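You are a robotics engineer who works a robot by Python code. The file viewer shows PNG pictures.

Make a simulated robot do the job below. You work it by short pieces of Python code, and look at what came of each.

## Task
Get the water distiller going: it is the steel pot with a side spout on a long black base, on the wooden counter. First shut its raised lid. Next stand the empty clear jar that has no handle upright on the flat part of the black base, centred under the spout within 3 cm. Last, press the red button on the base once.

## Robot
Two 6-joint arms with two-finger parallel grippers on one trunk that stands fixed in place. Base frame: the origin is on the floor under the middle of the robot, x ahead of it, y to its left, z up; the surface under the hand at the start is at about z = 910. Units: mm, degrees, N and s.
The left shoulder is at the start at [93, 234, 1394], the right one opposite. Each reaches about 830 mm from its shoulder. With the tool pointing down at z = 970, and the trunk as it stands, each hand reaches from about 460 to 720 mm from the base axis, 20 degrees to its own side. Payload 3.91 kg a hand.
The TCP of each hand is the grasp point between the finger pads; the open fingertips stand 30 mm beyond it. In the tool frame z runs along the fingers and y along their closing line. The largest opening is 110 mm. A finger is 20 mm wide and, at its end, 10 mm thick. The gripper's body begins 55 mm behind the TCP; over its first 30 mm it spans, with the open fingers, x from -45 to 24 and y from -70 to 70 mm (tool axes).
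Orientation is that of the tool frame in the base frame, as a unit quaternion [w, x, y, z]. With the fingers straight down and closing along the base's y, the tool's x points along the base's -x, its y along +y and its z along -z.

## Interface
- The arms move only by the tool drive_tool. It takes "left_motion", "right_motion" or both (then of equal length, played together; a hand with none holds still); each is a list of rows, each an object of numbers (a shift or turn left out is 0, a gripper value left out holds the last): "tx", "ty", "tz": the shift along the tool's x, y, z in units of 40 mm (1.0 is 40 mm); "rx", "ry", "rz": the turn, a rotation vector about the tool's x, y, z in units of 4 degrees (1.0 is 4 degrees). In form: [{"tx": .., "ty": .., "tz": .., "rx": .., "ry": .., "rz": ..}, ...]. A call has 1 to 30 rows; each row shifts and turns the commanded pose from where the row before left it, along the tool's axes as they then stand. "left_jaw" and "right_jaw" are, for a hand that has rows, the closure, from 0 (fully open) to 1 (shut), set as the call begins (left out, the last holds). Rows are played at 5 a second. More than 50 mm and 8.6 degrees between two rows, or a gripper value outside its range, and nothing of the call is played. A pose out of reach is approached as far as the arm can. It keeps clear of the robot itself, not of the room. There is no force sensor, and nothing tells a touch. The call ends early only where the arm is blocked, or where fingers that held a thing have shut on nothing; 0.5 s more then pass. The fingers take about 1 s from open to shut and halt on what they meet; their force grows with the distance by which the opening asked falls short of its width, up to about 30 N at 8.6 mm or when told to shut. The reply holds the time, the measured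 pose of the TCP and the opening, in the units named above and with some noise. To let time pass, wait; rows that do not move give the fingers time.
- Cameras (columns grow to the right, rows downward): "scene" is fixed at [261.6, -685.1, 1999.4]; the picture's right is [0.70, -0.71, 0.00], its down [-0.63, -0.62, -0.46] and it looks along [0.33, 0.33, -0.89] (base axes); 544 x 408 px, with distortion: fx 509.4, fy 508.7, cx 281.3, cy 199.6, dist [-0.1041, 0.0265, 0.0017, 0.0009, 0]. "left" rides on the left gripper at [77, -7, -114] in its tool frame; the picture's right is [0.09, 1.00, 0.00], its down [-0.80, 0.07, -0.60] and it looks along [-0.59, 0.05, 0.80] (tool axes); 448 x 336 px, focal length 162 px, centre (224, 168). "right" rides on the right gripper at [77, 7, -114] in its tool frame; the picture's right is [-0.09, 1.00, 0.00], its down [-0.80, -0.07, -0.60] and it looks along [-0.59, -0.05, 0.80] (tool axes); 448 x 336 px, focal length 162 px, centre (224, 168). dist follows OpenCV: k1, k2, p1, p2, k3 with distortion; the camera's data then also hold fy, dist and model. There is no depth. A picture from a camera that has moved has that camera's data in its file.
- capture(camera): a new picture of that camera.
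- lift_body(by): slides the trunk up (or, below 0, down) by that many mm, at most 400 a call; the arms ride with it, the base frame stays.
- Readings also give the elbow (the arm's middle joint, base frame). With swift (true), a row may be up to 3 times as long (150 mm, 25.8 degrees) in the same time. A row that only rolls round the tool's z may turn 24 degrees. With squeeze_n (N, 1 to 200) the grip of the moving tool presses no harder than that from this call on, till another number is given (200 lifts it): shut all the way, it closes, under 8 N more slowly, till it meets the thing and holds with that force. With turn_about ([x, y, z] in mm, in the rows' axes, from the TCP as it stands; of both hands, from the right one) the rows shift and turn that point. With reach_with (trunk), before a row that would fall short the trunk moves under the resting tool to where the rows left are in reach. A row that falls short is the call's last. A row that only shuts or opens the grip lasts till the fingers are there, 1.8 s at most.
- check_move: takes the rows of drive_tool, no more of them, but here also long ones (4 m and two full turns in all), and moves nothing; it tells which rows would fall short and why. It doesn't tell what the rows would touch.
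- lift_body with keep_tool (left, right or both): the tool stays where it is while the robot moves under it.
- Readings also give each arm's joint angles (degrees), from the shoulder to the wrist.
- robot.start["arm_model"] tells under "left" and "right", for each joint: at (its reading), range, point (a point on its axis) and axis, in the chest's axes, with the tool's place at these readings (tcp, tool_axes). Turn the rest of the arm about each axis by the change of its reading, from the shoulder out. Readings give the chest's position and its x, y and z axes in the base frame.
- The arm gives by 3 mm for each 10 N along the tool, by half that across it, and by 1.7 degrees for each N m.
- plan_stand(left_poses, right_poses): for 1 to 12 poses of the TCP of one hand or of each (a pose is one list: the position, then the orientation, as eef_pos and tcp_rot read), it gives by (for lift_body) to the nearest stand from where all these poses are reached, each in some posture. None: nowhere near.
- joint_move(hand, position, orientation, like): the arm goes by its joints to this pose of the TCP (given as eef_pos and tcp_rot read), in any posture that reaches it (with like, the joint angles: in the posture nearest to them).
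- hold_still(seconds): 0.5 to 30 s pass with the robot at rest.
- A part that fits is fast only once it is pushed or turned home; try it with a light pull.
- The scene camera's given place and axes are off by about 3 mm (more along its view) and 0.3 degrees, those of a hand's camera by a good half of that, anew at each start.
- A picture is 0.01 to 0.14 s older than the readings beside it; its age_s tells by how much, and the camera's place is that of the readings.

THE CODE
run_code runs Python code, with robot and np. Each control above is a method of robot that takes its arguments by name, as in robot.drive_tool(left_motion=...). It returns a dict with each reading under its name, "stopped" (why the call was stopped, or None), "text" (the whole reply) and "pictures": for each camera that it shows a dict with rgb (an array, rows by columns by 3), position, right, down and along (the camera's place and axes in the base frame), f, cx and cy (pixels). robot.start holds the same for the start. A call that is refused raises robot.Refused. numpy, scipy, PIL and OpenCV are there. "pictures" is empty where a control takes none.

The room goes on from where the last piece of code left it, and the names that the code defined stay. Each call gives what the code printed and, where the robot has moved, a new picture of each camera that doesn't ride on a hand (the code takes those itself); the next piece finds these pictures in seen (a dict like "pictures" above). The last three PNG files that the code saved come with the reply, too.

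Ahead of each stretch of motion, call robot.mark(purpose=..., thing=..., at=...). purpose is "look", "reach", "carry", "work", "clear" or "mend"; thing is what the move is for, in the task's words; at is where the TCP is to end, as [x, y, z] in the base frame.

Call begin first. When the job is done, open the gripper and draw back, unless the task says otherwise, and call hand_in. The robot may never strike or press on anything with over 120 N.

Request:
begin()

```text
The code runs in /workdir/runs/start0.
time_s: 0.0
left_eef_pos: [641.9, 234.2, 1051.9]
left_tcp_rot: [-0.001, 0.0, 1.0, 0.001]
left_finger_gap: 110.1
left_joint angles: [46.2, 10.2, 0.0, 64.2, 12.2, -109.2, 7.1]
left_elbow: [355.2, 264.8, 1168.6]
right_eef_pos: [333.1, -443.9, 1466.5]
right_tcp_rot: [-0.001, -0.001, 1.0, 0.0]
right_finger_gap: 110.0
right_joint angles: [23.0, 124.3, 0.0, 107.1, 129.5, -101.6, 20.1]
right_elbow: [60.8, -522.8, 1585.3]
trunk travel left (down, up): [-884.0, 56.0]
chest position: [6.3, -1.6, 1389.3]
chest axes: [[1.0, 0.0004, -0.0037], [-0.0004, 1.0, 0.0013], [0.0037, -0.0013, 1.0]]
at 0 s; pictures: scene
```

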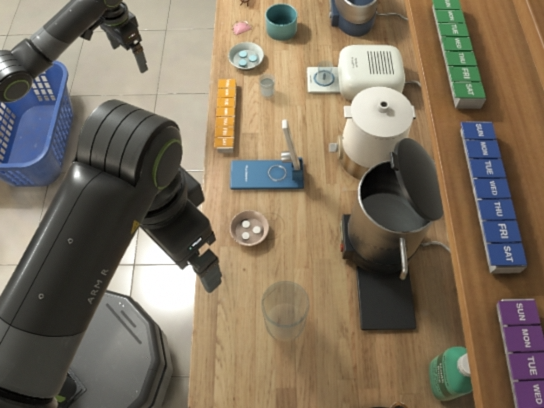

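```python
from PIL import Image
import json
print(robot.start.keys())
print(robot.start['text'])
print(robot.start['arm_model'])
def save(p,name,s=2,box=None):
    im=Image.fromarray(p['rgb'])
    if box: im=im.crop(box)
    im=im.resize((int(im.width*s),int(im.height*s)),Image.LANCZOS); im.save(name)
P={}
for c in ['scene','left','right']:
    r=robot.capture(camera=c)
    P[c]=r['pictures'][c]
    print({k:v for k,v in P[c].items() if k!='rgb'})
    save(P[c],c+'.png',2.5)
```

```text
dict_keys(['stopped', 'text', 'time_s', 'left_eef_pos', 'left_tcp_rot', 'left_finger_gap', 'left_joint angles', 'left_elbow', 'right_eef_pos', 'right_tcp_rot', 'right_finger_gap', 'right_joint angles', 'right_elbow', 'trunk travel left (down, up)', 'chest position', 'chest axes', 'pictures', 'arm_model'])
time_s: 0.0
left_eef_pos: [641.9, 234.2, 1051.9]
left_tcp_rot: [-0.001, 0.0, 1.0, 0.001]
left_finger_gap: 110.1
left_joint angles: [46.2, 10.2, 0.0, 64.2, 12.2, -109.2, 7.1]
left_elbow: [355.2, 264.8, 1168.6]
right_eef_pos: [333.1, -443.9, 1466.5]
right_tcp_rot: [-0.001, -0.001, 1.0, 0.0]
right_finger_gap: 110.0
right_joint angles: [23.0, 124.3, 0.0, 107.1, 129.5, -101.6, 20.1]
right_elbow: [60.8, -522.8, 1585.3]
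trunk travel left (down, up): [-884.0, 56.0]
chest position: [6.3, -1.6, 1389.3]
chest axes: [[1.0, 0.0004, -0.0037], [-0.0004, 1.0, 0.0013], [0.0037, -0.0013, 1.0]]
{'left': {'at': [46.18, 10.22, 0.0, 64.22, 12.16, -109.16, 7.1], 'range': [[-66.0, 170.0], [-23.0, 147.0], [0.0, 0.0], [2.0, 144.0], [-164.0, 164.0], [-115.0, 115.0], [-172.0, 172.0]], 'point': [[74.9, 166.9, 0.2], [87.4, 235.5, 5.4], [163.2, 246.1, -66.5], [353.9, 267.2, -220.1], [447.7, 259.8, -207.5], [632.2, 236.9, -141.6], [632.5, 236.8, -196.6]], 'axis': [[0.0009, -0.9692, -0.2461], [0.6898, -0.1776, 0.7019], [0.0, 0.0, 0.0], [-0.0509, -0.9789, -0.1977], [-0.9353, 0.1161, -0.3344], [-0.1235, -0.9923, 0.0009], [-0.0064, 0.0017, 1.0]], 'slides': [False, False, False, False, False, False, False], 'tcp': [633.4, 236.6, -331.6], 'tool_axes': [[-1.0, -0.0001, -0.0064], [-0.0001, 1.0, -0.0017], [0.0064, -0.0017, -1.0]]}, 'right': {'at': [23.02, 124.25, 0.0, 107.15, 129.51, -101.64, 20.14], 'range': [[-66.0, 170.0], [-23.0, 147.0], [0.0, 0.0], [2.0, 144.0], [-164.0, 164.0], [-115.0, 115.0], [-172.0, 172.0]], 'point': [[74.9, -163.1, 0.7], [81.7, -232.8, 2.1], [67.5, -320.2, 58.5], [52.7, -522.3, 197.8], [140.7, -506.2, 229.5], [321.8, -439.5, 270.3], [322.1, -439.6, 215.3]], 'axis': [[-0.0009, -0.9686, 0.2487], [-0.919, -0.0973, -0.3822], [0.0, 0.0, 0.0], [-0.3704, 0.5453, 0.7519], [0.918, 0.3384, 0.2068], [0.345, -0.9386, 0.0045], [0.0064, -0.0024, -1.0]], 'slides': [False, False, False, False, False, False, False], 'tcp': [323.0, -439.9, 80.3], 'tool_axes': [[-1.0, -0.0008, -0.0064], [-0.0008, 1.0, -0.0024], [0.0064, -0.0024, -1.0]]}}
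{'position': array([ 261.6, -685.1, 1999.4]), 'right': array([ 0.7011, -0.713 ,  0.    ]), 'down': array([-0.6317, -0.6212, -0.4638]), 'along': array([ 0.3307,  0.3252, -0.886 ]), 'f': 509.4, 'cx': 281.3, 'cy': 199.6, 'fy': 508.7, 'dist': array([-0.1041,  0.0265,  0.0017,  0.0009,  0.    ]), 'model': 'radial', 'age_s': 0.023}
{'position': array([ 564. ,  226.5, 1166.8]), 'right': array([-8.97e-02,  9.96e-01,  3.00e-04]), 'down': array([0.8005, 0.072 , 0.5949]), 'along': array([ 0.5925,  0.0536, -0.8038]), 'f': 162.0, 'cx': 224.0, 'cy': 168.0, 'age_s': 0.037}
{'position': array([ 256.5, -436.2, 1581.9]), 'right': array([8.760e-02, 9.961e-01, 5.000e-04]), 'down': array([ 0.8012, -0.0708,  0.5943]), 'along': array([ 0.592 , -0.0517, -0.8042]), 'f': 162.0, 'cx': 224.0, 'cy': 168.0, 'age_s': 0.038}
at 0 s; pictures: scene.png, left.png, right.png
```

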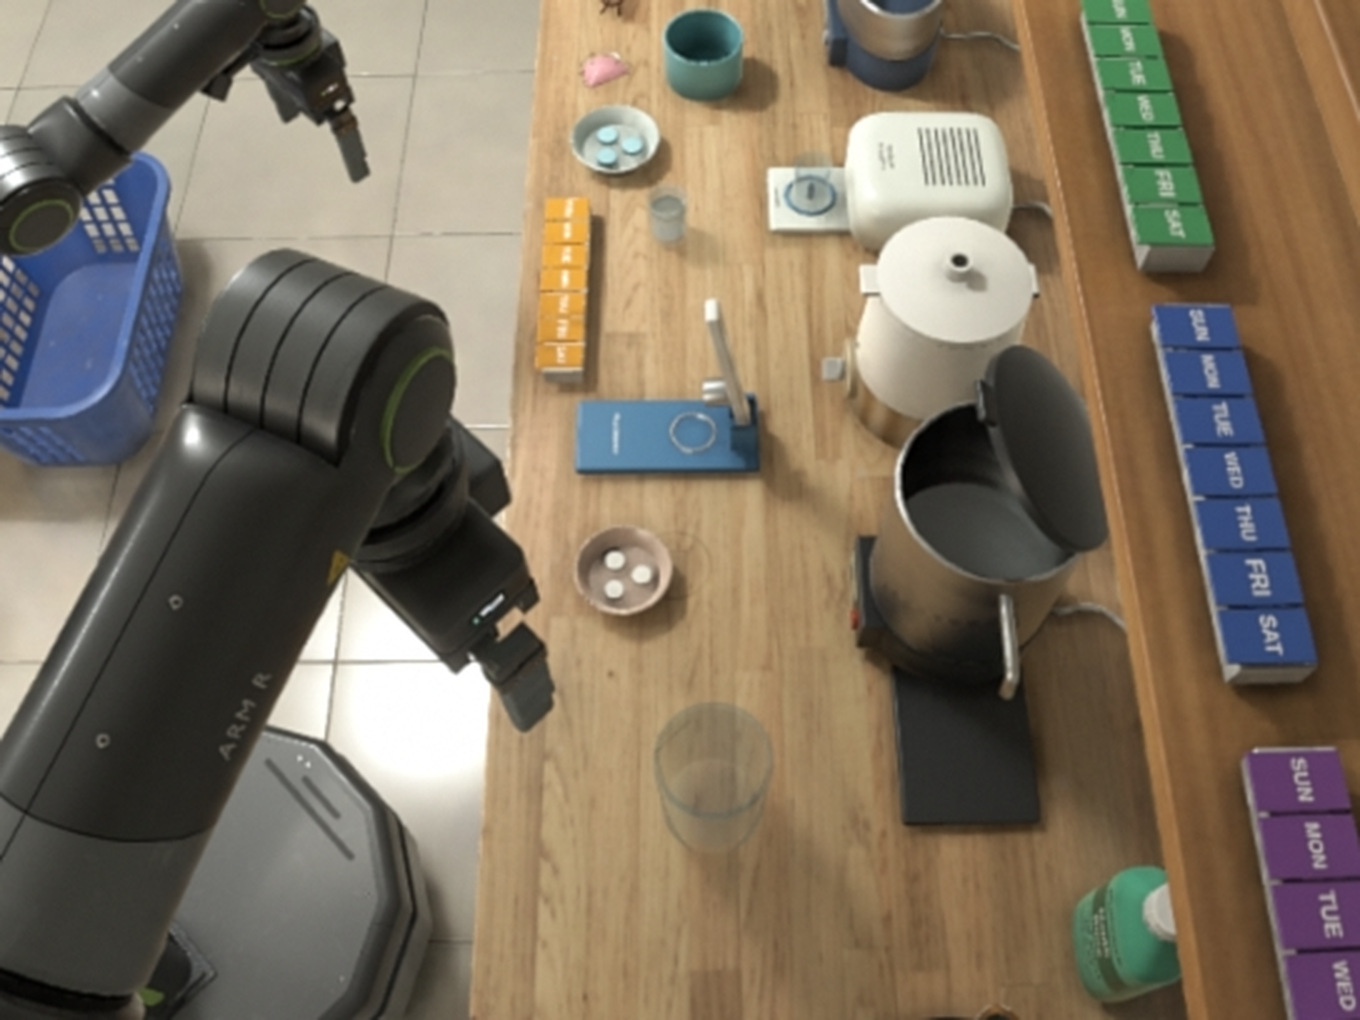

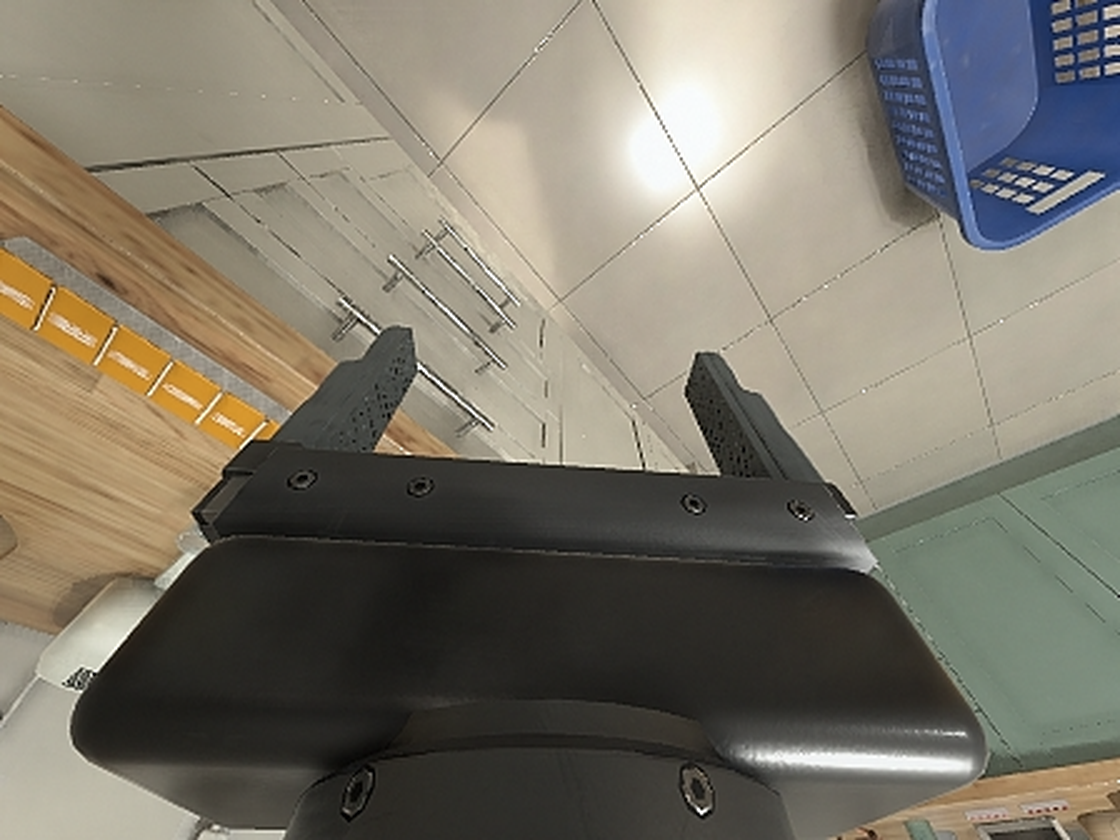

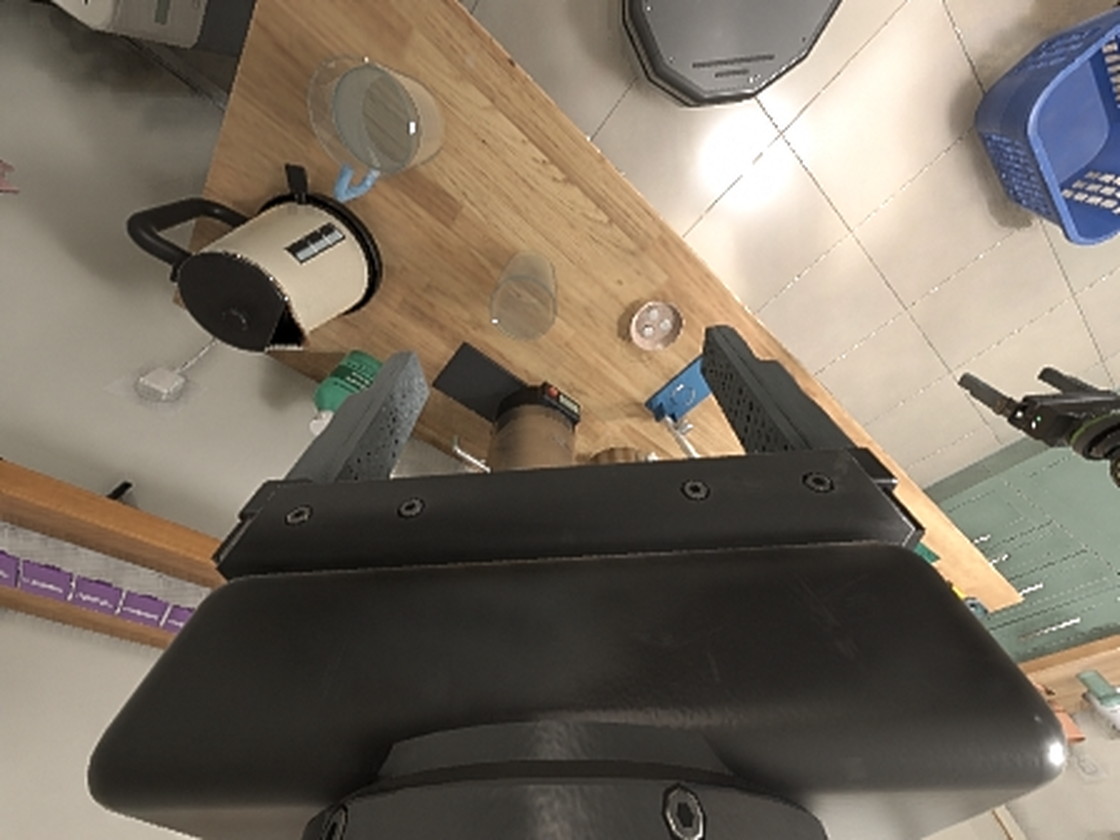

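```python
import cv2
from scipy.spatial.transform import Rotation as Rot
from PIL import ImageDraw
def ray(p,u,v):
    if 'dist' in p:
        K=np.array([[p['f'],0,p['cx']],[0,p['fy'],p['cy']],[0,0,1]])
        x,y=cv2.undistortPoints(np.array([[[u,v]]],float),K,np.array(p['dist']))[0,0]
    else:
        x,y=(u-p['cx'])/p['f'],(v-p['cy'])/p['f']
    d=x*np.array(p['right'])+y*np.array(p['down'])+np.array(p['along'])
    return np.array(p['position']),d/np.linalg.norm(d)
def onz(p,u,v,z):
    o,d=ray(p,u,v); return o+d*(z-o[2])/d[2]
def proj(p,X):
    X=np.atleast_2d(np.array(X,float))-np.array(p['position'])
    x=X@p['right'];y=X@p['down'];z=X@p['along']
    x=x/z;y=y/z
    if 'dist' in p:
        k1,k2,p1,p2,k3=p['dist'];r2=x*x+y*y
        f=1+k1*r2+k2*r2*r2
        x,y=x*f+2*p1*x*y+p2*(r2+2*x*x),y*f+p1*(r2+2*y*y)+2*p2*x*y
    return np.stack([x*p['f']+p['cx'],y*p.get('fy',p['f'])+p['cy']],1)
def tri(*obs):
    A=np.zeros((3,3));b=np.zeros(3);R=[ray(*o) for o in obs]
    for o,d in R:
        M=np.eye(3)-np.outer(d,d);A+=M;b+=M@o
    X=np.linalg.solve(A,b)
    return X,[round(float(np.linalg.norm(np.cross(X-o,d))),1) for o,d in R]
def zoom(p,name,box,s=8,lines=None,grid=10,gain=1.0,gamma=1.0):
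    a=p['rgb'].astype(float)
    a=np.clip(255*(a*gain/255)**gamma,0,255).astype(np.uint8)
    im=Image.fromarray(a).crop(box); im=im.resize((im.width*s,im.height*s),Image.BICUBIC)
    d=ImageDraw.Draw(im)
    T=lambda u,v:((u-box[0]+.5)*s,(v-box[1]+.5)*s)
    if grid:
        for u in range((box[0]//grid+1)*grid,box[2],grid):
            x,_=T(u,0); d.line([(x,0),(x,8)],fill='yellow'); d.text((x+2,8),str(u),fill='yellow')
            for v in range((box[1]//grid+1)*grid,box[3],grid):
                x,y=T(u,v); d.point([(x,y),(x+1,y),(x,y+1),(x+1,y+1)],fill='yellow')
        for v in range((box[1]//grid+1)*grid,box[3],grid):
            _,y=T(0,v); d.line([(0,y),(8,y)],fill='yellow'); d.text((10,y-5),str(v),fill='yellow')
    for L in lines or []:
        q=proj(p,L)
        if len(q)==1:
            x,y=T(*q[0]); d.ellipse([x-3,y-3,x+3,y+3],outline='red')
        else: d.line([T(*a) for a in q],fill='red')
    im.save(name)
def avg(c,n=8):
    ps=[robot.capture(camera=c)['pictures'][c] for i in range(n)]
    p=dict(ps[0]); p['rgb']=np.mean([q['rgb'] for q in ps],0).round().astype(np.uint8)
    for k in ['position','right','down','along']: p[k]=np.mean([q[k] for q in ps],0)
    return p
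S0=avg('scene');R0=avg('right');L0=avg('left')
zoom(S0,'a.png',(325,125,465,340),6,gamma=0.7)
zoom(R0,'b.png',(150,85,290,200),9,gamma=0.8)
zoom(S0,'c.png',(240,260,330,360),10)
```

```text
at 0 s; pictures: a.png, b.png, c.png
```

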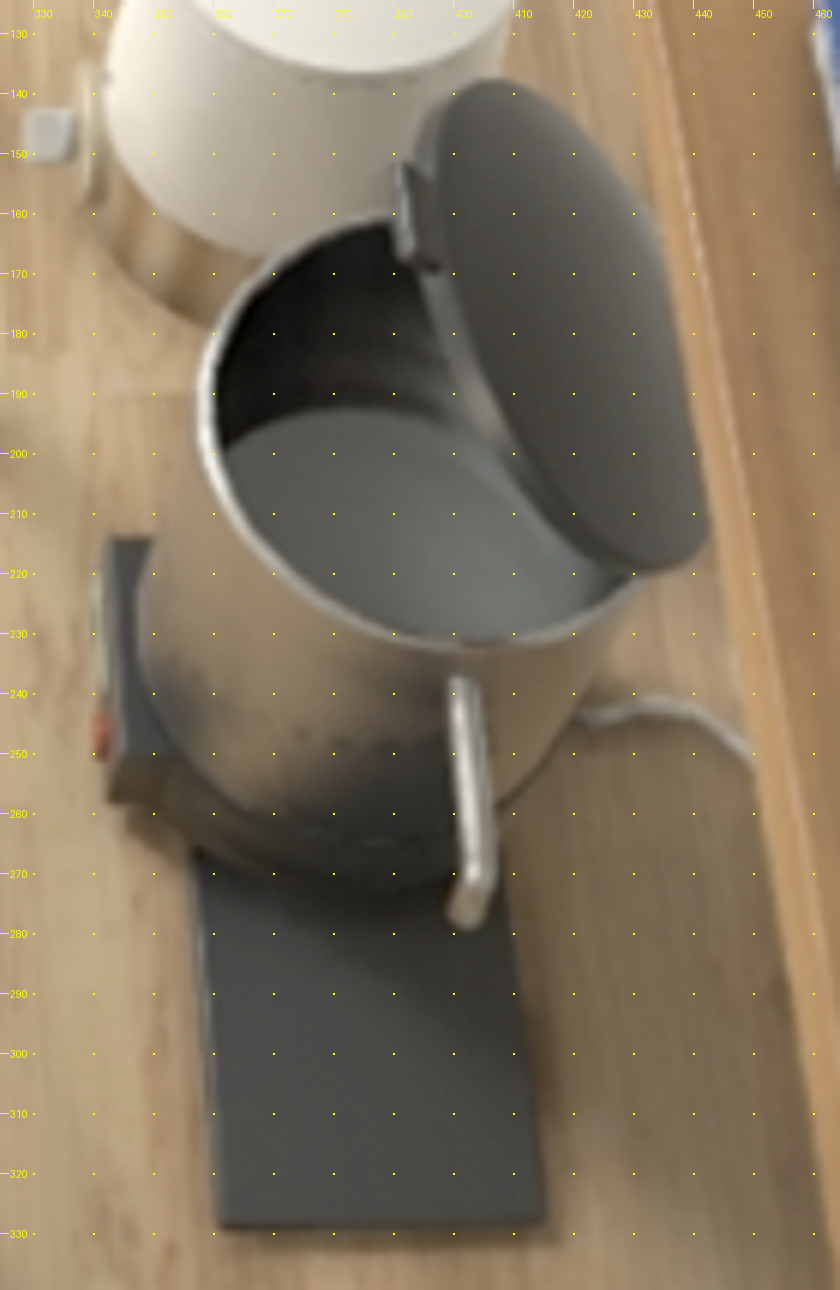

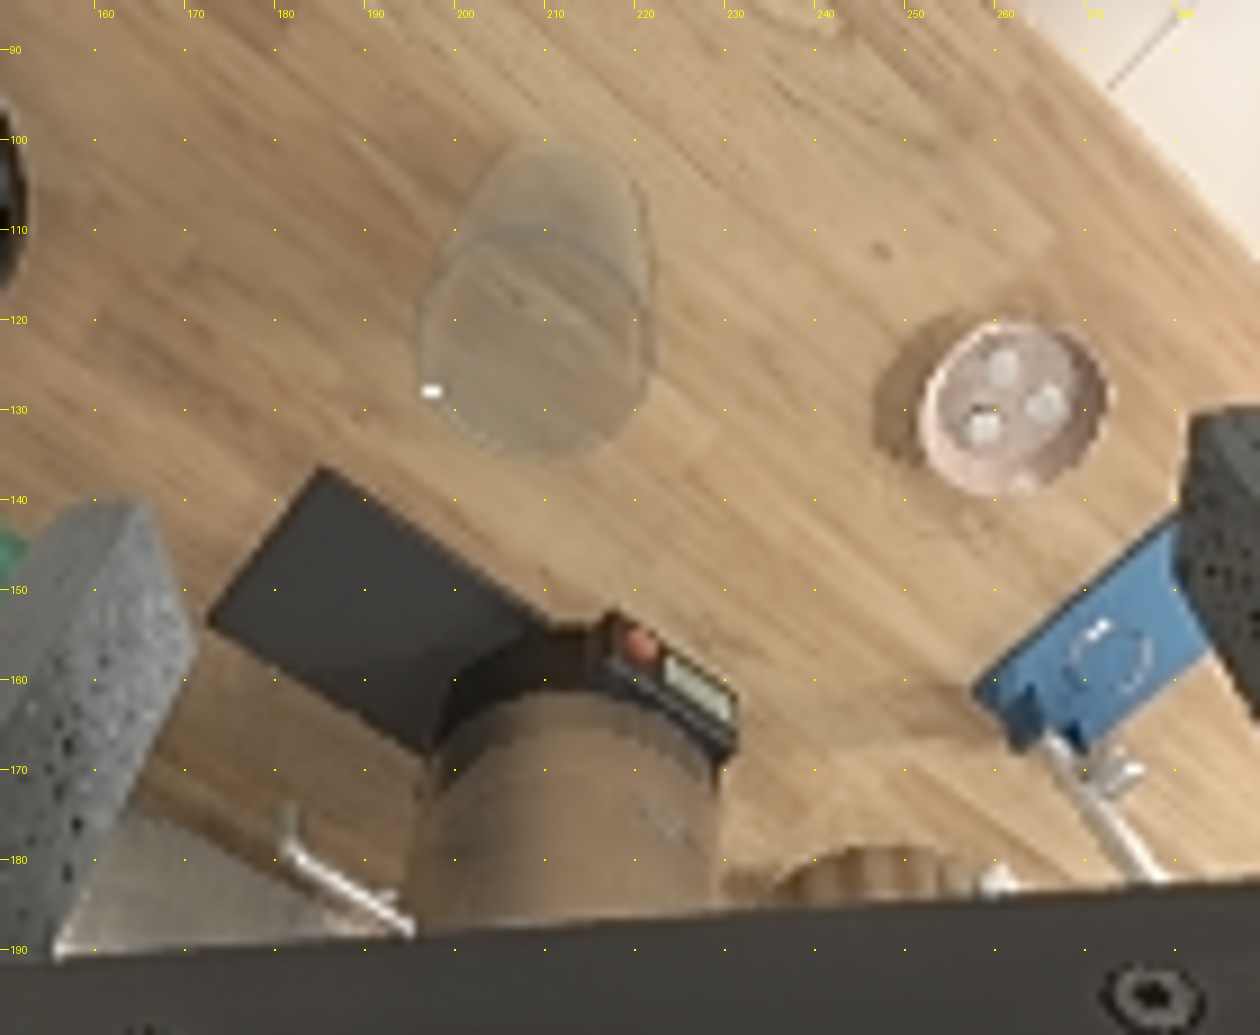

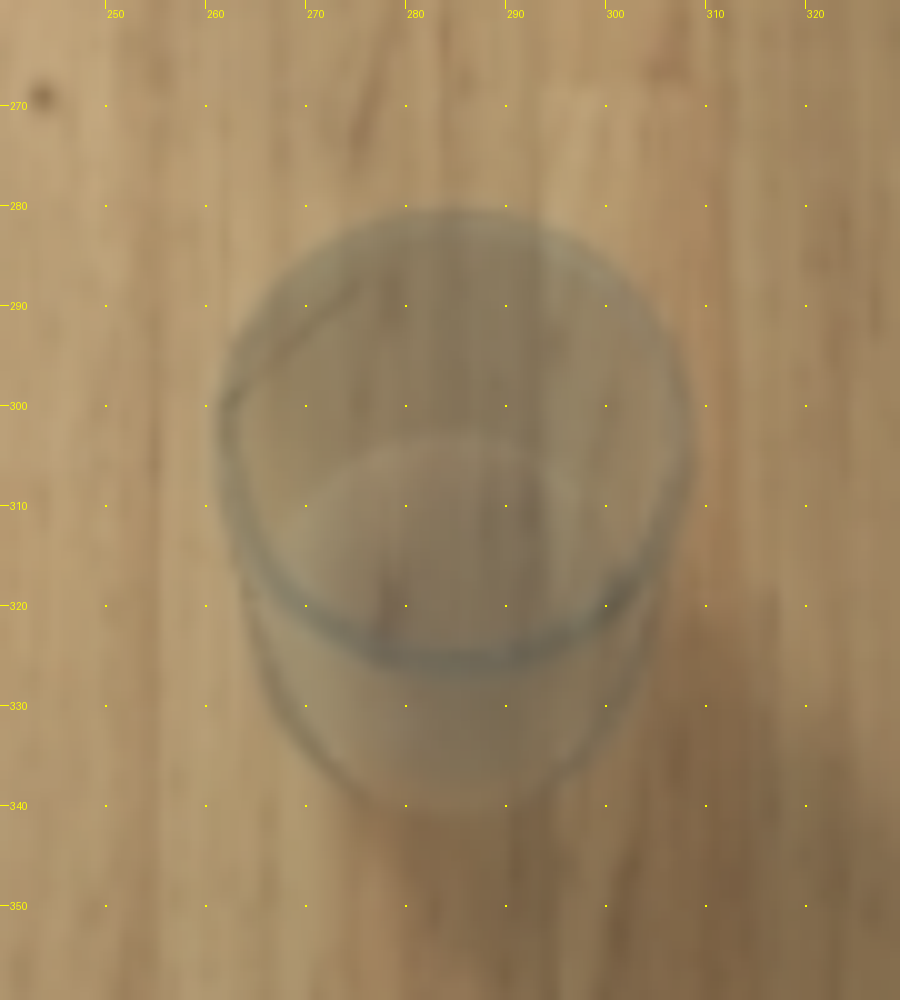

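```python
np.set_printoptions(precision=1,suppress=True)
pts={'knot':((243.7,269),(247.3,112.2)),
'plate front':((360.7,328.5),(185.3,136.6)),
'plate back':((415.2,327.8),(172.5,153.5)),
'button':((341.2,247),(220.5,156.2)),
'spout tip':((401.8,277),(181.6,174.5)),
'spout elbow':((404.5,271),(181.8,179)),
'pill1':((245.7,223.5),(264,138)),
'pill_a':((245.7,223.5),(265.5,129.3)),
'pill_b':((256.3,229.3),(258.8,132)),
'pill_c':((245,235.3),(261,125)),
'jar top':((285,303.5),(209,122.5)),
'jar bot':((284.7,322),(210.7,111)),
'blue corner':((303.5,188.5),(257.5,161)),
}
for k,(a,b) in pts.items():
    print(k,tri((S0,*a),(R0,*b)))
for uv in [(216,0),(205,180),(189,400)]:
    print('edge',onz(S0,*uv,910))
for uv in [(263,85),(290,113.5)]:
    print('edge',onz(R0,*uv,910))
```

```text
knot (array([ 473.7, -358.3,  930.2]), [5.4, 5.4])
plate front (array([ 553.9, -629.1,  933.9]), [4.5, 4.5])
plate back (array([ 638. , -711.6,  925.7]), [4.7, 4.7])
button (array([ 654.8, -483.2,  955.5]), [5.7, 5.7])
spout tip (array([ 636.4, -630.9, 1095. ]), [4.7, 4.7])
spout elbow (array([ 641.8, -627.9, 1114.5]), [3.6, 3.6])
pill1 (array([ 530.3, -316. , 1039. ]), [3.5, 3.5])
pill_a (array([ 558.5, -276.9,  916.1]), [5.4, 5.4])
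pill_b (array([ 563. , -308.3,  926.9]), [4.5, 4.5])
pill_c (array([ 535.3, -298.7,  920.4]), [5.1, 5.1])
jar top (array([ 456. , -501.7, 1054.4]), [4.7, 4.7])
jar bot (array([ 453.6, -504.6,  933.1]), [3.3, 3.3])
blue corner (array([ 726. , -305.5,  909.1]), [3.7, 3.7])
edge [1026.7  352.8  910. ]
edge [ 575.1 -112.4  910. ]
edge [ 208.7 -473.9  910. ]
edge [ 379.3 -300.2  910. ]
edge [ 496.2 -183.3  910. ]
at 0 s; pictures: none, as the robot has not moved
```

```python
from scipy.optimize import least_squares
for p in (R0,L0): p['cx']=223.5;p['cy']=167.5
a=np.radians(45.3)
V=np.array([np.cos(a),np.sin(a),0]);U=np.array([np.sin(a),-np.cos(a),0]);Z=np.array([0,0,1.])
C=np.stack([U,V,Z],1)
toC=lambda X:np.array(X)@C
toB=lambda X:np.array(X,float)@C.T
for k,(a,b) in pts.items():
    X,e=tri((S0,*a),(R0,*b));print(k,toC(X),e, toC(onz(S0,*a,910)),toC(onz(R0,*b,910)))
print('cam',toC(S0['position']),toC(R0['position']),'shoulder',toC([88,-234,1391]),toC([93,234,1394]))
rim=[(357.5,192),(359,181),(364,172),(372,165.5),(381,161.5),(388,160.3),(359.5,205),(365,215),(373,223),(383,229),(394,232.3),(405,233),(415,231.5),(424,227.5),(431,221.5)]
for z in (1100,1120,1140,1160):
    Q=np.array([toC(onz(S0,*q,z)) for q in rim])
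    r=least_squares(lambda x:np.hypot(Q[:,0]-x[0],Q[:,1]-x[1])-x[2],[890,150,70]);print(z,r.x,np.abs(r.fun).max())
for z in (1250,1300,1350,1400,1450):
    print(z,[toC(onz(S0,*q,z)) for q in [(406,0),(430,130),(459,310),(475,400)]],[toC(onz(R0,*q,z)) for q in [(0,184),(88,217),(0,207),(0,233),(0,243)]])
zoom(R0,'a.png',(0,130,160,300),6)
zoom(S0,'b.png',(380,0,544,408),3,grid=20)
```

```text
knot [588.9  80.9 927.4] [4.0, 4.0] [588.3  91.4 910. ] [590.5  82.2 910. ]
plate front [837.  -55.8 932.3] [3.0, 3.0] [841.7 -47.6 910. ] [847.6 -56.2 910. ]
plate back [954.9 -55.3 924.7] [3.1, 3.1] [959.9 -48.8 910. ] [963.9 -56.6 910. ]
button [805.6 119.  955.3] [4.1, 4.1] [812.  141.9 910. ] [827.4 132.3 910. ]
spout tip [ 896.4    0.6 1094.9] [3.3, 3.3] [944.   66.8 910. ] [1049.2   45.3  910. ]
spout elbow [ 898.1    6.4 1114.6] [2.3, 2.3] [951.9  81.  910. ] [1075.8   62.5  910. ]
pill1 [ 599.1  148.6 1041.6] [4.7, 4.7] [590.8 204.8 910. ] [625.2 222.9 910. ]
pill_a [591.7 197.4 916.6] [3.8, 3.8] [590.8 204.8 910. ] [592.8 196.4 910. ]
pill_b [617.  178.4 927.3] [3.0, 3.0] [616.  189.4 910. ] [620.3 183.1 910. ]
pill_c [590.6 166.  920.1] [3.6, 3.6] [589.7 174.4 910. ] [592.  166.5 910. ]
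jar top [ 677.4  -34.3 1052.8] [3.6, 3.6] [680.2  10.3 910. ] [726.4 -13.  910. ]
jar bot [677.9 -37.6 930.2] [2.0, 2.0] [678.8 -30.6 910. ] [682.8 -36.7 910. ]
blue corner [730.5 294.  911.7] [2.0, 2.0] [730.2 297.2 910. ] [731.2 292.9 910. ]
cam [ 667.8 -303.  1999.4] [ 489.1 -129.6 1581.9] shoulder [ 227.1 -104.4 1391. ] [ -98.5  231.7 1394. ]
1100 [909.9 175.2  83.7] 1.3095030549053774
1120 [904.5 164.5  81.9] 1.2803835500320702
1140 [899.1 153.9  80. ] 1.251264061554778
1160 [893.7 143.3  78.2] 1.222144588931343
1250 [array([ 947.9,  571.6, 1250. ]), array([ 944.1,  228.2, 1250. ]), array([ 939.3, -102.9, 1250. ]), array([ 941.7, -233.3, 1250. ])] [array([1113.8, -410.5, 1250. ]), array([1117.9, -186.8, 1250. ]), array([1237.9, -409.8, 1250. ]), array([1422.8, -408.7, 1250. ]), array([1511.7, -408.1, 1250. ])]
1300 [array([ 929.2,  513.3, 1300. ]), array([ 925.7,  192.7, 1300. ]), array([ 921.2, -116.2, 1300. ]), array([ 923.4, -238. , 1300. ])] [array([1019.7, -368.2, 1300. ]), array([1023.2, -178.2, 1300. ]), array([1125.1, -367.6, 1300. ]), array([1282.2, -366.6, 1300. ]), array([1357.7, -366.2, 1300. ])]
1350 [array([ 910.6,  454.9, 1350. ]), array([ 907.2,  157.3, 1350. ]), array([ 903.1, -129.6, 1350. ]), array([ 905.2, -242.6, 1350. ])] [array([ 925.6, -325.9, 1350. ]), array([ 928.5, -169.6, 1350. ]), array([1012.3, -325.4, 1350. ]), array([1141.5, -324.6, 1350. ]), array([1203.6, -324.2, 1350. ])]
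1400 [array([ 891.9,  396.6, 1400. ]), array([ 888.8,  121.9, 1400. ]), array([ 885. , -142.9, 1400. ]), array([ 886.9, -247.3, 1400. ])] [array([ 831.5, -283.6, 1400. ]), array([ 833.8, -160.9, 1400. ]), array([ 899.5, -283.2, 1400. ]), array([1000.8, -282.6, 1400. ]), array([1049.6, -282.3, 1400. ])]
1450 [array([ 873.2,  338.2, 1450. ]), array([ 870.4,   86.4, 1450. ]), array([ 866.9, -156.3, 1450. ]), array([ 868.6, -251.9, 1450. ])] [array([ 737.4, -241.2, 1450. ]), array([ 739. , -152.3, 1450. ]), array([ 786.7, -241. , 1450. ]), array([ 860.2, -240.5, 1450. ]), array([ 895.5, -240.3, 1450. ])]
at 0 s; pictures: a.png, b.png
```

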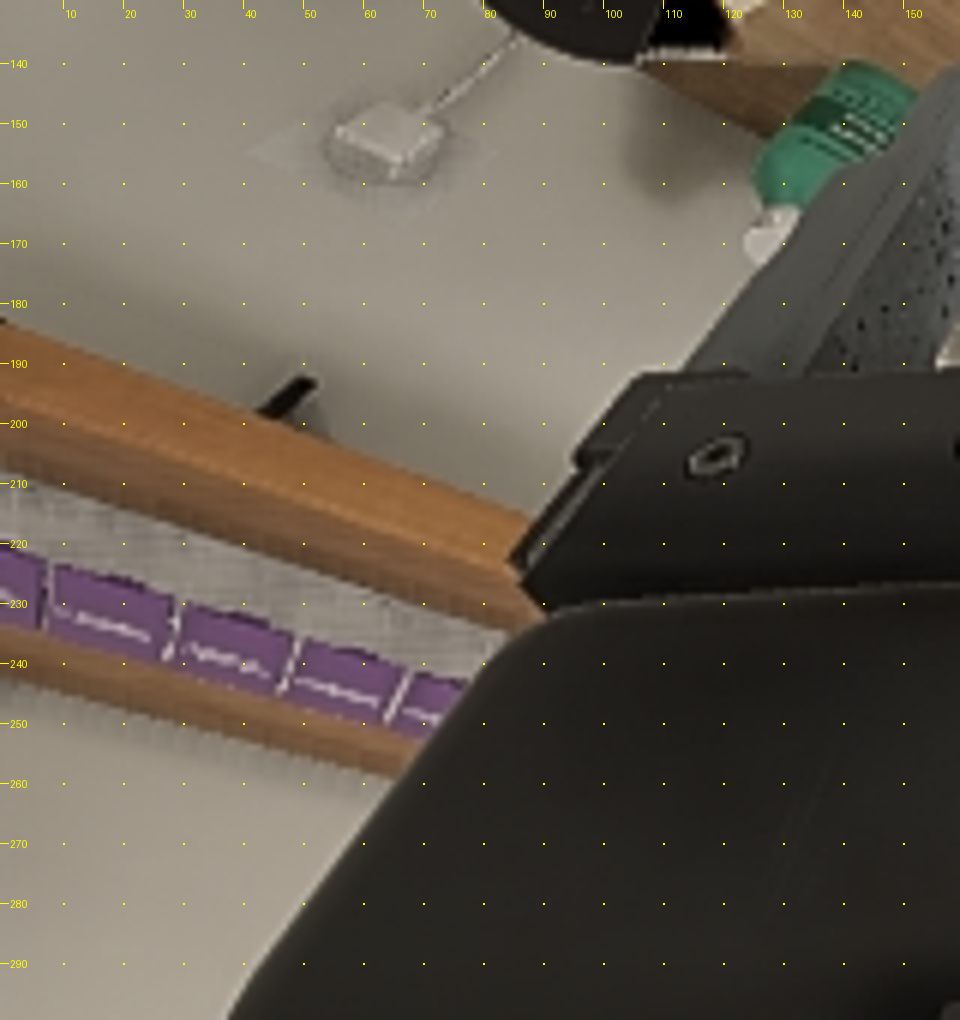

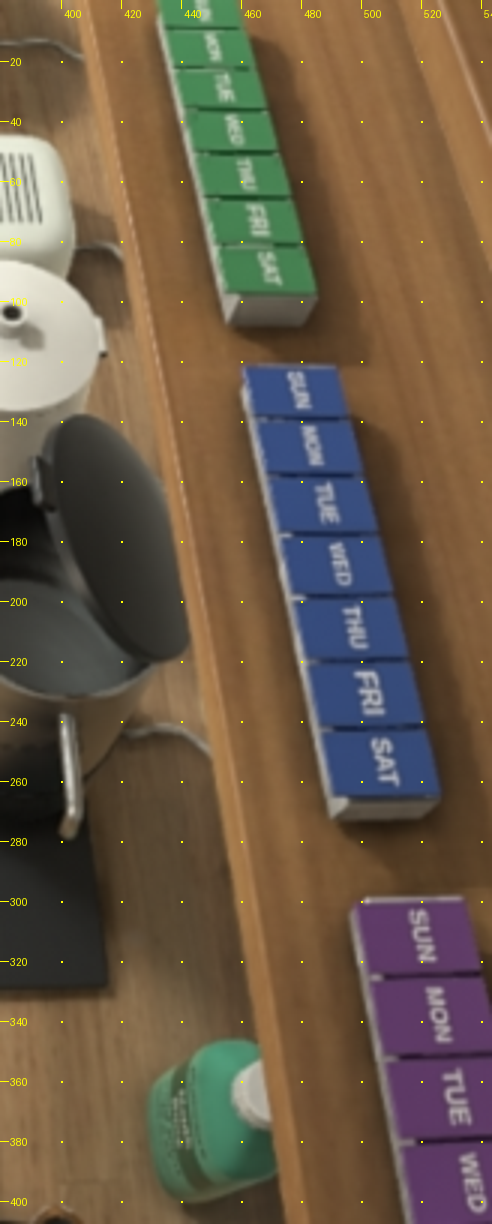

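```python
def onplane(p,u,v,ax,val):
    o,d=ray(p,u,v);o=toC(o);d=toC(d);return o+d*(val-o[ax])/d[ax]
for uv in [(391.5,160),(396,161),(399,163),(394.5,164)]:
    print(onplane(S0,*uv,1,152))
print('spout root',onplane(S0,401.3,239,0,898),onplane(S0,404.5,271,0,898),onplane(S0,401.8,277,0,898))
print('spout R',onplane(R0,181.8,179,0,898),onplane(R0,195,187.6,0,898),onplane(R0,181.6,174,0,898))
def circ(c,r,n=60,e1=(1,0,0),e2=(0,1,0)):
    t=np.linspace(0,2*np.pi,n)[:,None];return toB(np.array(c)+r*(np.cos(t)*np.array(e1)+np.sin(t)*np.array(e2)))
def lid(ang,h=0,r=80,hinge=(981,152,1143),d=83):
    t=np.radians(ang);e=np.array([-np.cos(t),0,np.sin(t)]);n=np.array([np.sin(t),0,np.cos(t)])
    return circ(np.array(hinge)+d*e+h*n,r,e1=e)
zoom(S0,'a.png',(325,125,465,340),6,gamma=0.7,lines=[circ((898,152,1143),80),lid(52),lid(52,12),circ((898,152,965),80),circ((898,152,910),84)])
zoom(R0,'b.png',(150,85,290,200),9,gamma=0.8,lines=[circ((898,152,965),80),circ((898,152,910),84),circ((678,-33,1050),46),circ((678,-33,910),44)])
zoom(S0,'c.png',(240,260,330,360),10,lines=[circ((678,-33,1050),46),circ((678,-33,910),44)])
```

```text
[ 860.6  152.  1270.3]
[ 869.  152. 1267.]
[ 875.5  152.  1260.4]
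[ 868.3  152.  1257.3]
spout root [ 898.    69.2 1123.2] [ 898.     8.1 1116.7] [ 898.     5.2 1091.6]
spout R [ 898.     4.3 1113.6] [ 898.    65.2 1119.7] [ 898.    -2.5 1088.8]
at 0 s; pictures: a.png, b.png, c.png
```

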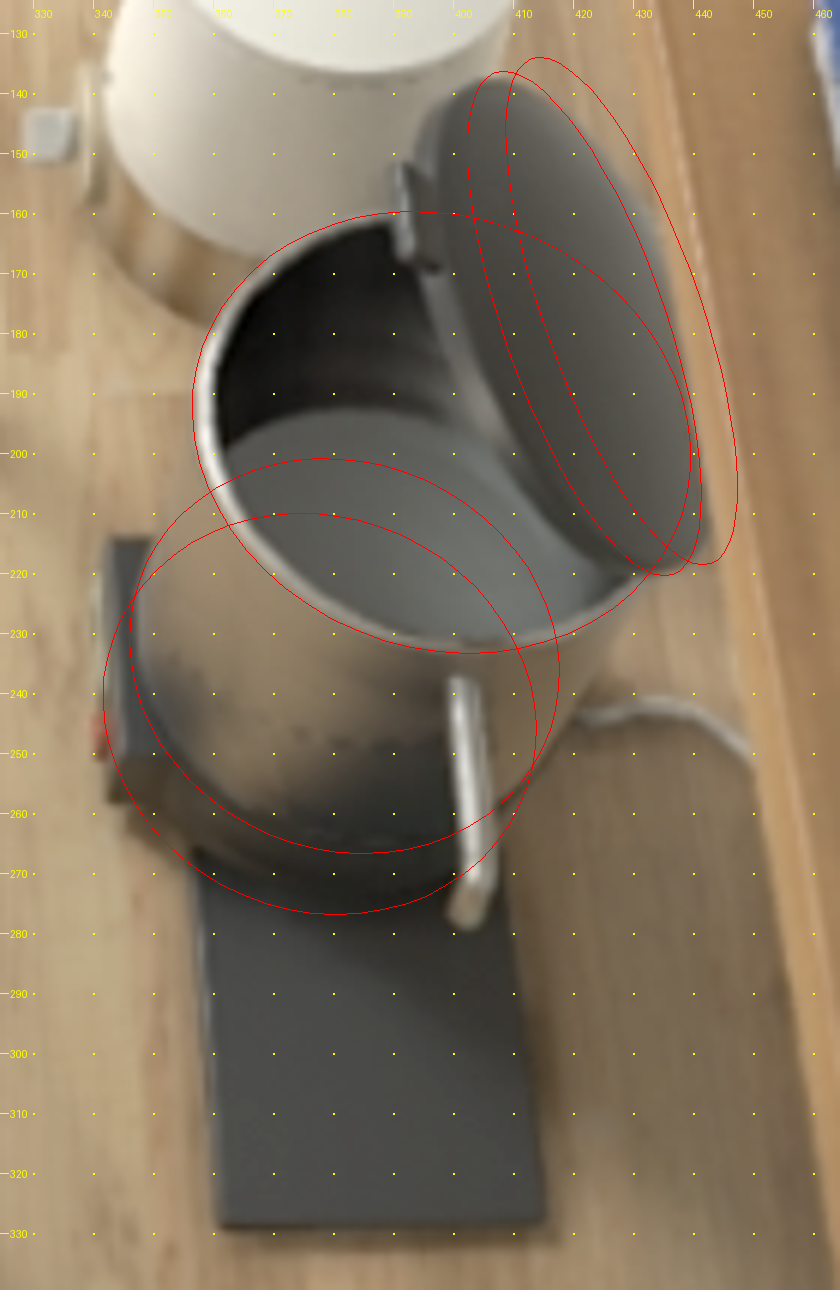

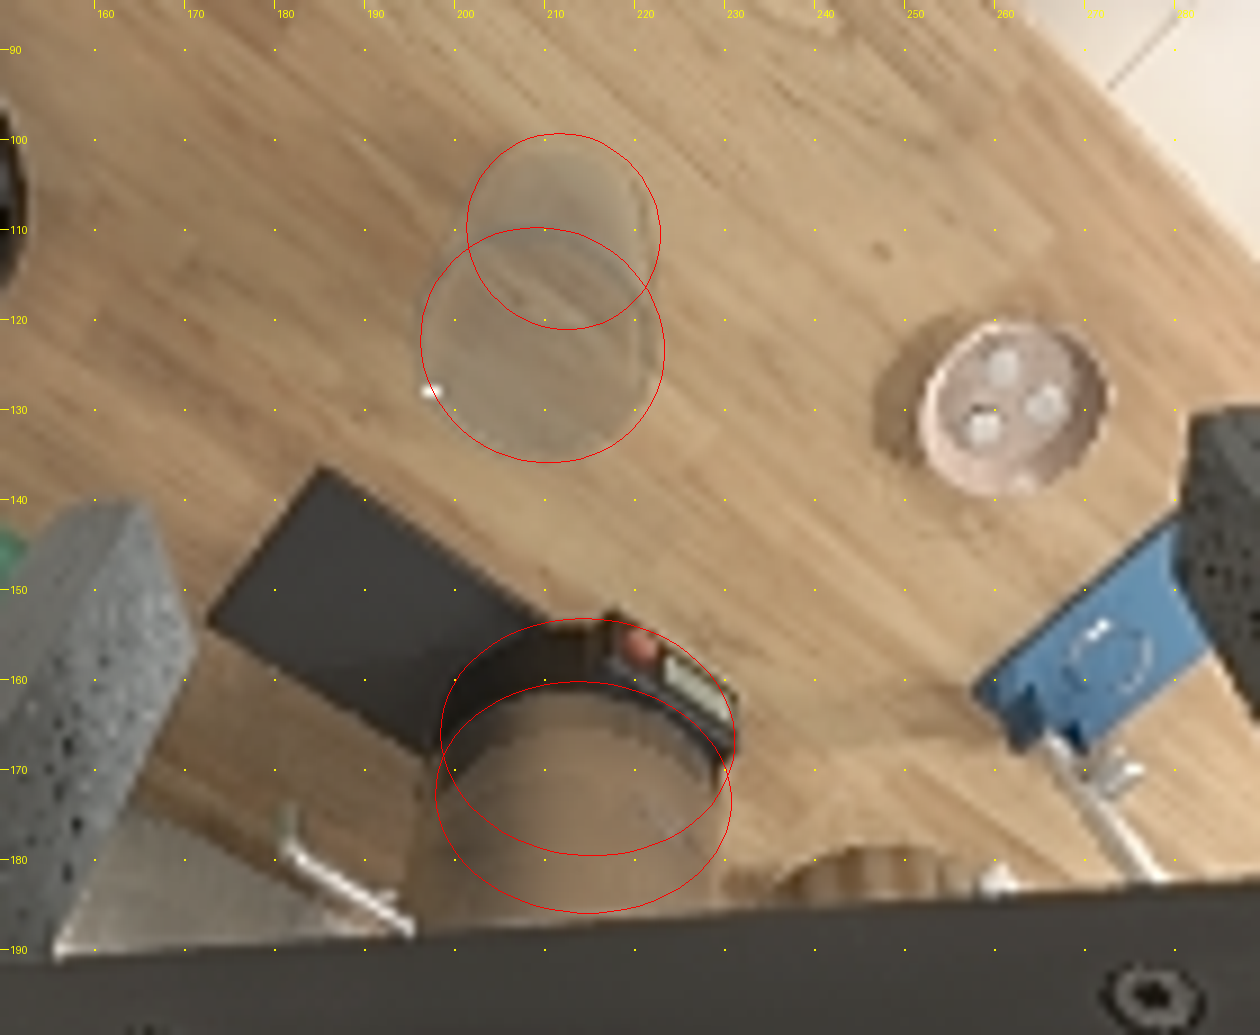

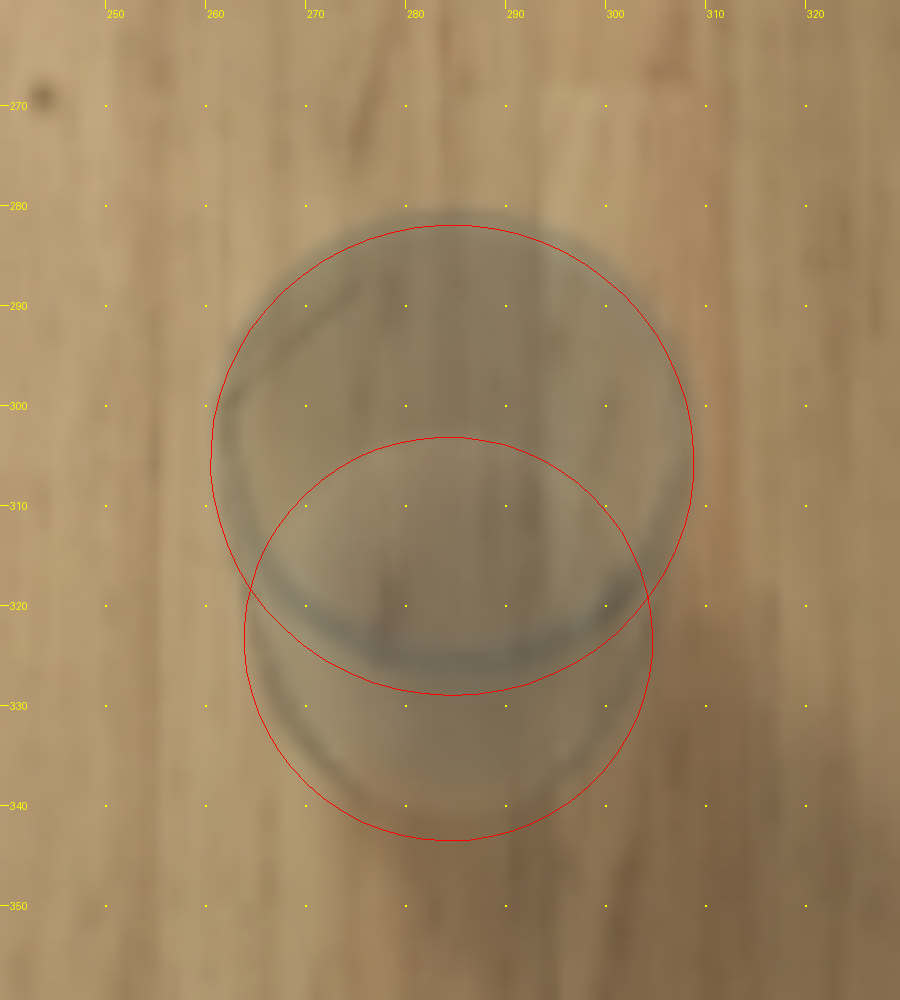

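```python
AM=robot.start['arm_model']['right']
chest=np.array(robot.start['chest position']);CA=np.array(robot.start['chest axes']).T
def fk(q,full=False):
    R=np.eye(3);t=np.zeros(3);P_=[]
    for i in range(7):
        p=np.array(AM['point'][i]);ax=np.array(AM['axis'][i])
        P_.append(chest+CA@(R@p+t))
        Ri=Rot.from_rotvec(ax*np.radians(q[i]-AM['at'][i])).as_matrix()
        t=t+R@(p-Ri@p);R=R@Ri
    pos=chest+CA@(R@np.array(AM['tcp'])+t);Rt=CA@R@np.array(AM['tool_axes']).T
    return (pos,Rt,np.array(P_)) if full else (pos,Rt)
idx=[0,1,3,4,5,6];rng=np.array(AM['range'])[idx]
def ik(pos,R,q0):
    def f(x):
        q=np.zeros(7);q[idx]=x;p,Rt=fk(q)
        return np.r_[p-pos,300*Rot.from_matrix(Rt@R.T).as_rotvec()]
    r=least_squares(f,np.clip(np.array(q0,float)[idx],rng[:,0]+.01,rng[:,1]-.01),bounds=(rng[:,0],rng[:,1]))
    q=np.zeros(7);q[idx]=r.x;return q,np.linalg.norm(r.fun)
def ori(pitch,yaw=0,roll=0):
    p=np.radians(pitch);y=np.radians(yaw)
    h=np.cos(y)*U+np.sin(y)*V
    z=np.cos(p)*h-np.sin(p)*Z; yy=np.cross(Z,h); x=np.cross(yy,z)
    return np.stack([x,yy,z],1)@Rot.from_euler('z',roll,degrees=True).as_matrix()
def quat(R):
    q=Rot.from_matrix(R).as_quat();return [float(q[3]),*map(float,q[:3])]
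def mat(q): return Rot.from_quat([*q[1:],q[0]]).as_matrix()
q0=robot.start['right_joint angles'];print(fk(q0),toC(robot.start['right_eef_pos']))
rs=np.random.RandomState(0)
def allik(pos,R):
    out=[]
    for i in range(25):
        s=np.zeros(7);s[idx]=rs.uniform(rng[:,0],rng[:,1])
        q,e=ik(pos,R,s)
        if e<1 and not any(np.abs(q-o).max()<2 for o in out): out.append(q)
    return out
for name,p,o in [('prelid',(760,152,1340),(30,10)),('lid',(865,152,1295),(30,10)),('lidend',(815,152,1170),(35,10)),('prejar',(580,-32,1050),(25,5)),('jar',(678,-32,1005),(25,5)),('place',(897,0,1015),(25,5)),('button',(782,120,968),(35,5))]:
    print(name)
    for q in allik(toB(p),ori(*o)):
        print('   ',q,'elbow',toC(fk(q,1)[2][3]),'wrist',toC(fk(q,1)[2][5]))
```

```text
(array([ 329.9, -441.6, 1468.1]), array([[-1., -0.,  0.],
       [-0.,  1., -0.],
       [-0., -0., -1.]])) [ 549.   -81.2 1466.5]
prelid
    [ 44.8  34.9   0.  103.1  -0.3 -98.7  33.2] elbow [ 526.8  -50.4 1213.1] wrist [ 598.   123.4 1435. ]
lid
    [ 47.1  37.3   0.   78.6   2.3 -76.3  32. ] elbow [ 537.3  -54.3 1230.3] wrist [ 703.   123.4 1390. ]
lidend
    [ 33.9  30.5   0.   84.7  -2.3 -74.1  36.8] elbow [ 487.3  -72.9 1156.7] wrist [ 661.7  124.9 1279. ]
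prejar
    [-20.3  20.    0.  126.3 -29.4 -60.6  54.5] elbow [ 227.6 -268.  1075.8] wrist [ 408.5  -47.  1130.3]
    [ -20.3   20.     0.   126.3  150.6   60.6 -125.5] elbow [ 227.6 -268.1 1075.8] wrist [ 408.4  -47.  1130.2]
jar
    [-10.4  29.2   0.  105.3 -25.2 -51.7  63.3] elbow [ 310.7 -262.  1086. ] wrist [ 506.5  -47.  1085.3]
    [ -10.4   29.2    0.   105.4  154.8   51.7 -116.7] elbow [ 310.7 -262.1 1086. ] wrist [ 506.4  -47.  1085.2]
place
    [ 22.6  37.    0.   55.4 -13.9 -30.4  56. ] elbow [ 471.4 -148.2 1142.7] wrist [ 725.5  -15.  1095.3]
button
    [ 20.9  20.3   0.   69.3 -20.8 -50.3  52.8] elbow [ 409.1  -85.6 1091.5] wrist [ 627.   106.4 1077. ]
    [  20.9   20.3    0.    69.3  159.2   50.3 -127.2] elbow [ 409.1  -85.6 1091.5] wrist [ 626.9  106.4 1076.9]
at 0 s; pictures: none, as the robot has not moved
```

```python
Ppre=toB((765,137,1330));Rpre=ori(30,10)
q1,e=ik(Ppre,Rpre,[45,35,0,103,0,-98,33]);print(q1,e)
for s in np.linspace(0,1,11):
    q=np.array(q0)*(1-s)+q1*s;p,R,J=fk(q,1)
    print(round(s,1),toC(p),'z',np.round(toC(R[:,2])*100),'elb',toC(J[3]),'wr',toC(J[5]))
def rows_from(poses,p0,R0_):
    rows=[];p=np.array(p0,float);R=R0_
    for pp,RR in poses:
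        d=R.T@(pp-p)/40;r=np.degrees(Rot.from_matrix(R.T@RR).as_rotvec())/4
        rows.append(dict(zip(['tx','ty','tz','rx','ry','rz'],map(float,[*d,*r]))));p,R=pp,RR
    return rows
def line(p0,Ra,p1,Rb,n,ease=True):
    rv=Rot.from_matrix(Ra.T@Rb).as_rotvec();out=[]
    for s in np.arange(1,n+1)/n:
        if ease: s=s*s*(3-2*s)
        out.append((np.array(p0)*(1-s)+np.array(p1)*s,Ra@Rot.from_rotvec(rv*s).as_matrix()))
    return out
p0=np.array(robot.start['right_eef_pos']);Rs=mat(robot.start['right_tcp_rot'])
L=line(p0,Rs,Ppre,Rpre,16)
q=q0
for pp,RR in L:
    q,e=ik(pp,RR,q);print(q,round(e,1))
print(robot.check_move(right_motion=rows_from(L,p0,Rs))['text'])
print('jug',toC(onz(R0,158,48,910)),toC(onz(R0,142,42,1050)),'kettle',toC(onz(R0,128,102,910)),'soap',toC(onz(S0,447,382,910)))
print('lever',tri((S0,297,165),(R0,267,167.5)), toC(onz(S0,284.5,122,1050)))
```

```text
[ 42.2  37.5   0.  104.    2.3 -97.1  34.8] 3.7482171100449233e-13
0.0 [ 545.2  -81.8 1468.1] z [   0.    0. -100.] elb [ 411.1 -330.3 1586.5] wr [ 544.5  -82.1 1658.1]
0.1 [ 588.8  -81.8 1444.8] z [ 12.   3. -99.] elb [ 441.9 -335.7 1544.4] wr [ 566.4  -88.5 1633.4]
0.2 [ 629.8  -74.7 1422.1] z [ 23.   7. -97.] elb [ 470.1 -333.  1500.4] wr [ 586.1  -88.4 1606.5]
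0.3 [ 667.2  -61.2 1400.9] z [ 34.  11. -93.] elb [ 494.9 -322.2 1455.6] wr [ 603.1  -82.  1578.5]
0.4 [ 700.   -41.9 1381.7] z [ 44.  14. -89.] elb [ 515.7 -303.6 1411.2] wr [ 616.9  -69.2 1550.3]
0.5 [ 727.5  -18.  1365.1] z [ 53.  17. -83.] elb [ 531.9 -277.8 1368.5] wr [ 626.8  -50.5 1522.9]
0.6 [ 748.9    9.7 1351.5] z [ 61.  19. -77.] elb [ 542.9 -245.4 1328.3] wr [ 632.3  -26.3 1497.2]
0.7 [ 763.6   40.1 1341.1] z [ 69.  20. -70.] elb [ 548.3 -207.5 1291.6] wr [ 633.     2.6 1473.9]
0.8 [ 771.4   72.1 1334. ] z [ 75.  19. -63.] elb [ 547.7 -165.2 1259.3] wr [ 628.5   35.4 1453.7]
0.9 [ 771.9  104.7 1330.3] z [ 81.  18. -56.] elb [ 540.9 -119.6 1232. ] wr [ 618.6   71.  1437.3]
1.0 [ 765.  137. 1330.] z [ 85.  15. -50.] elb [ 527.7  -72.3 1210.1] wr [ 603.   108.4 1425. ]
[ 20.8 125.4   0.  106.5 129.5 -99.5  19. ] 0.0
[ 19.2 126.3   0.  106.8 128.7 -96.1  19.5] 0.0
[ 16.7 127.8   0.  107.3 127.6 -90.6  20.4] 0.0
[ 13.2 129.8   0.  108.  126.1 -83.4  22.1] 0.0
[  8.9 132.5   0.  108.8 124.4 -74.6  24.7] 0.0
[  3.7 135.8   0.  109.6 122.3 -64.6  28.6] 0.0
[ -2.2 139.9   0.  110.2 119.5 -53.8  34.2] 0.0
[ -8.6 144.6   0.  110.4 115.2 -43.   42.3] 0.0
[-13.7 147.    0.  110.9 105.4 -34.4  54.9] 7.6
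[-17.5 147.    0.  111.7  89.4 -28.9  71.9] 23.7
[-21.3 147.    0.  112.   70.9 -26.   91.3] 40.9
[-24.6 147.    0.  111.8  53.5 -25.5 109.4] 58.1
[-27.4 147.    0.  111.4  40.2 -26.5 123.4] 74.0
[-29.5 147.    0.  110.9  31.3 -27.9 132.8] 87.0
[-30.9 147.    0.  110.6  26.4 -29.  138.1] 95.7
[-31.3 147.    0.  110.4  24.7 -29.4 139.8] 98.9
right hand would fall short: row 9, 10, 11, 12, 13, 14, 15 (row 9: joint 2 at its end (1 is at the shoulder); short by 17.0 mm and 3.0 degrees; another posture of the arm reaches the last pose; with reach_with the robot looks for a place from which the rows are in reach)
jug [ 628.9 -297.3  910. ] [ 614.7 -300.  1050. ] kettle [ 864.1 -310.7  910. ] soap [1012.7 -163.9  910. ]
lever (array([ 748.4, -261.4,  942.7]), [3.6, 3.6]) [ 684.7  395.1 1050. ]
at 0 s; pictures: scene
```

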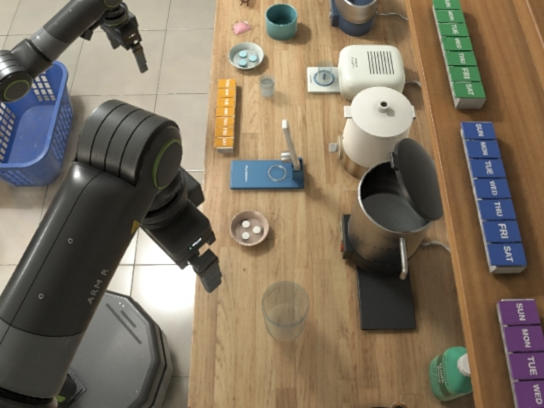

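```python
Ppre=toB((755,135,1330));Rpre=ori(30,10)
q1,e=ik(Ppre,Rpre,q1)
robot.mark(purpose='reach',thing='raised lid of the water distiller',at=[float(x) for x in Ppre])
r=robot.joint_move(hand='right',position=[float(x) for x in Ppre],orientation=quat(Rpre),like=[float(x) for x in q1])
print(r['text'])
def hand(n=4):
    p=avg('right',n);p['cx']=223.5;p['cy']=167.5;return p
R1=hand();save(R1,'right.png',2.5)
print(toC(r['right_eef_pos']),toC(R1['position']))
```

```text
Traceback (most recent call last):
  File "code8", line 5, in <module>
    r=robot.joint_move(hand='right',position=[float(x) for x in Ppre],orientation=quat(Rpre),like=[float(x) for x in q1])
Refused: it found no way there; nothing moved
at 0 s; pictures: scene
```

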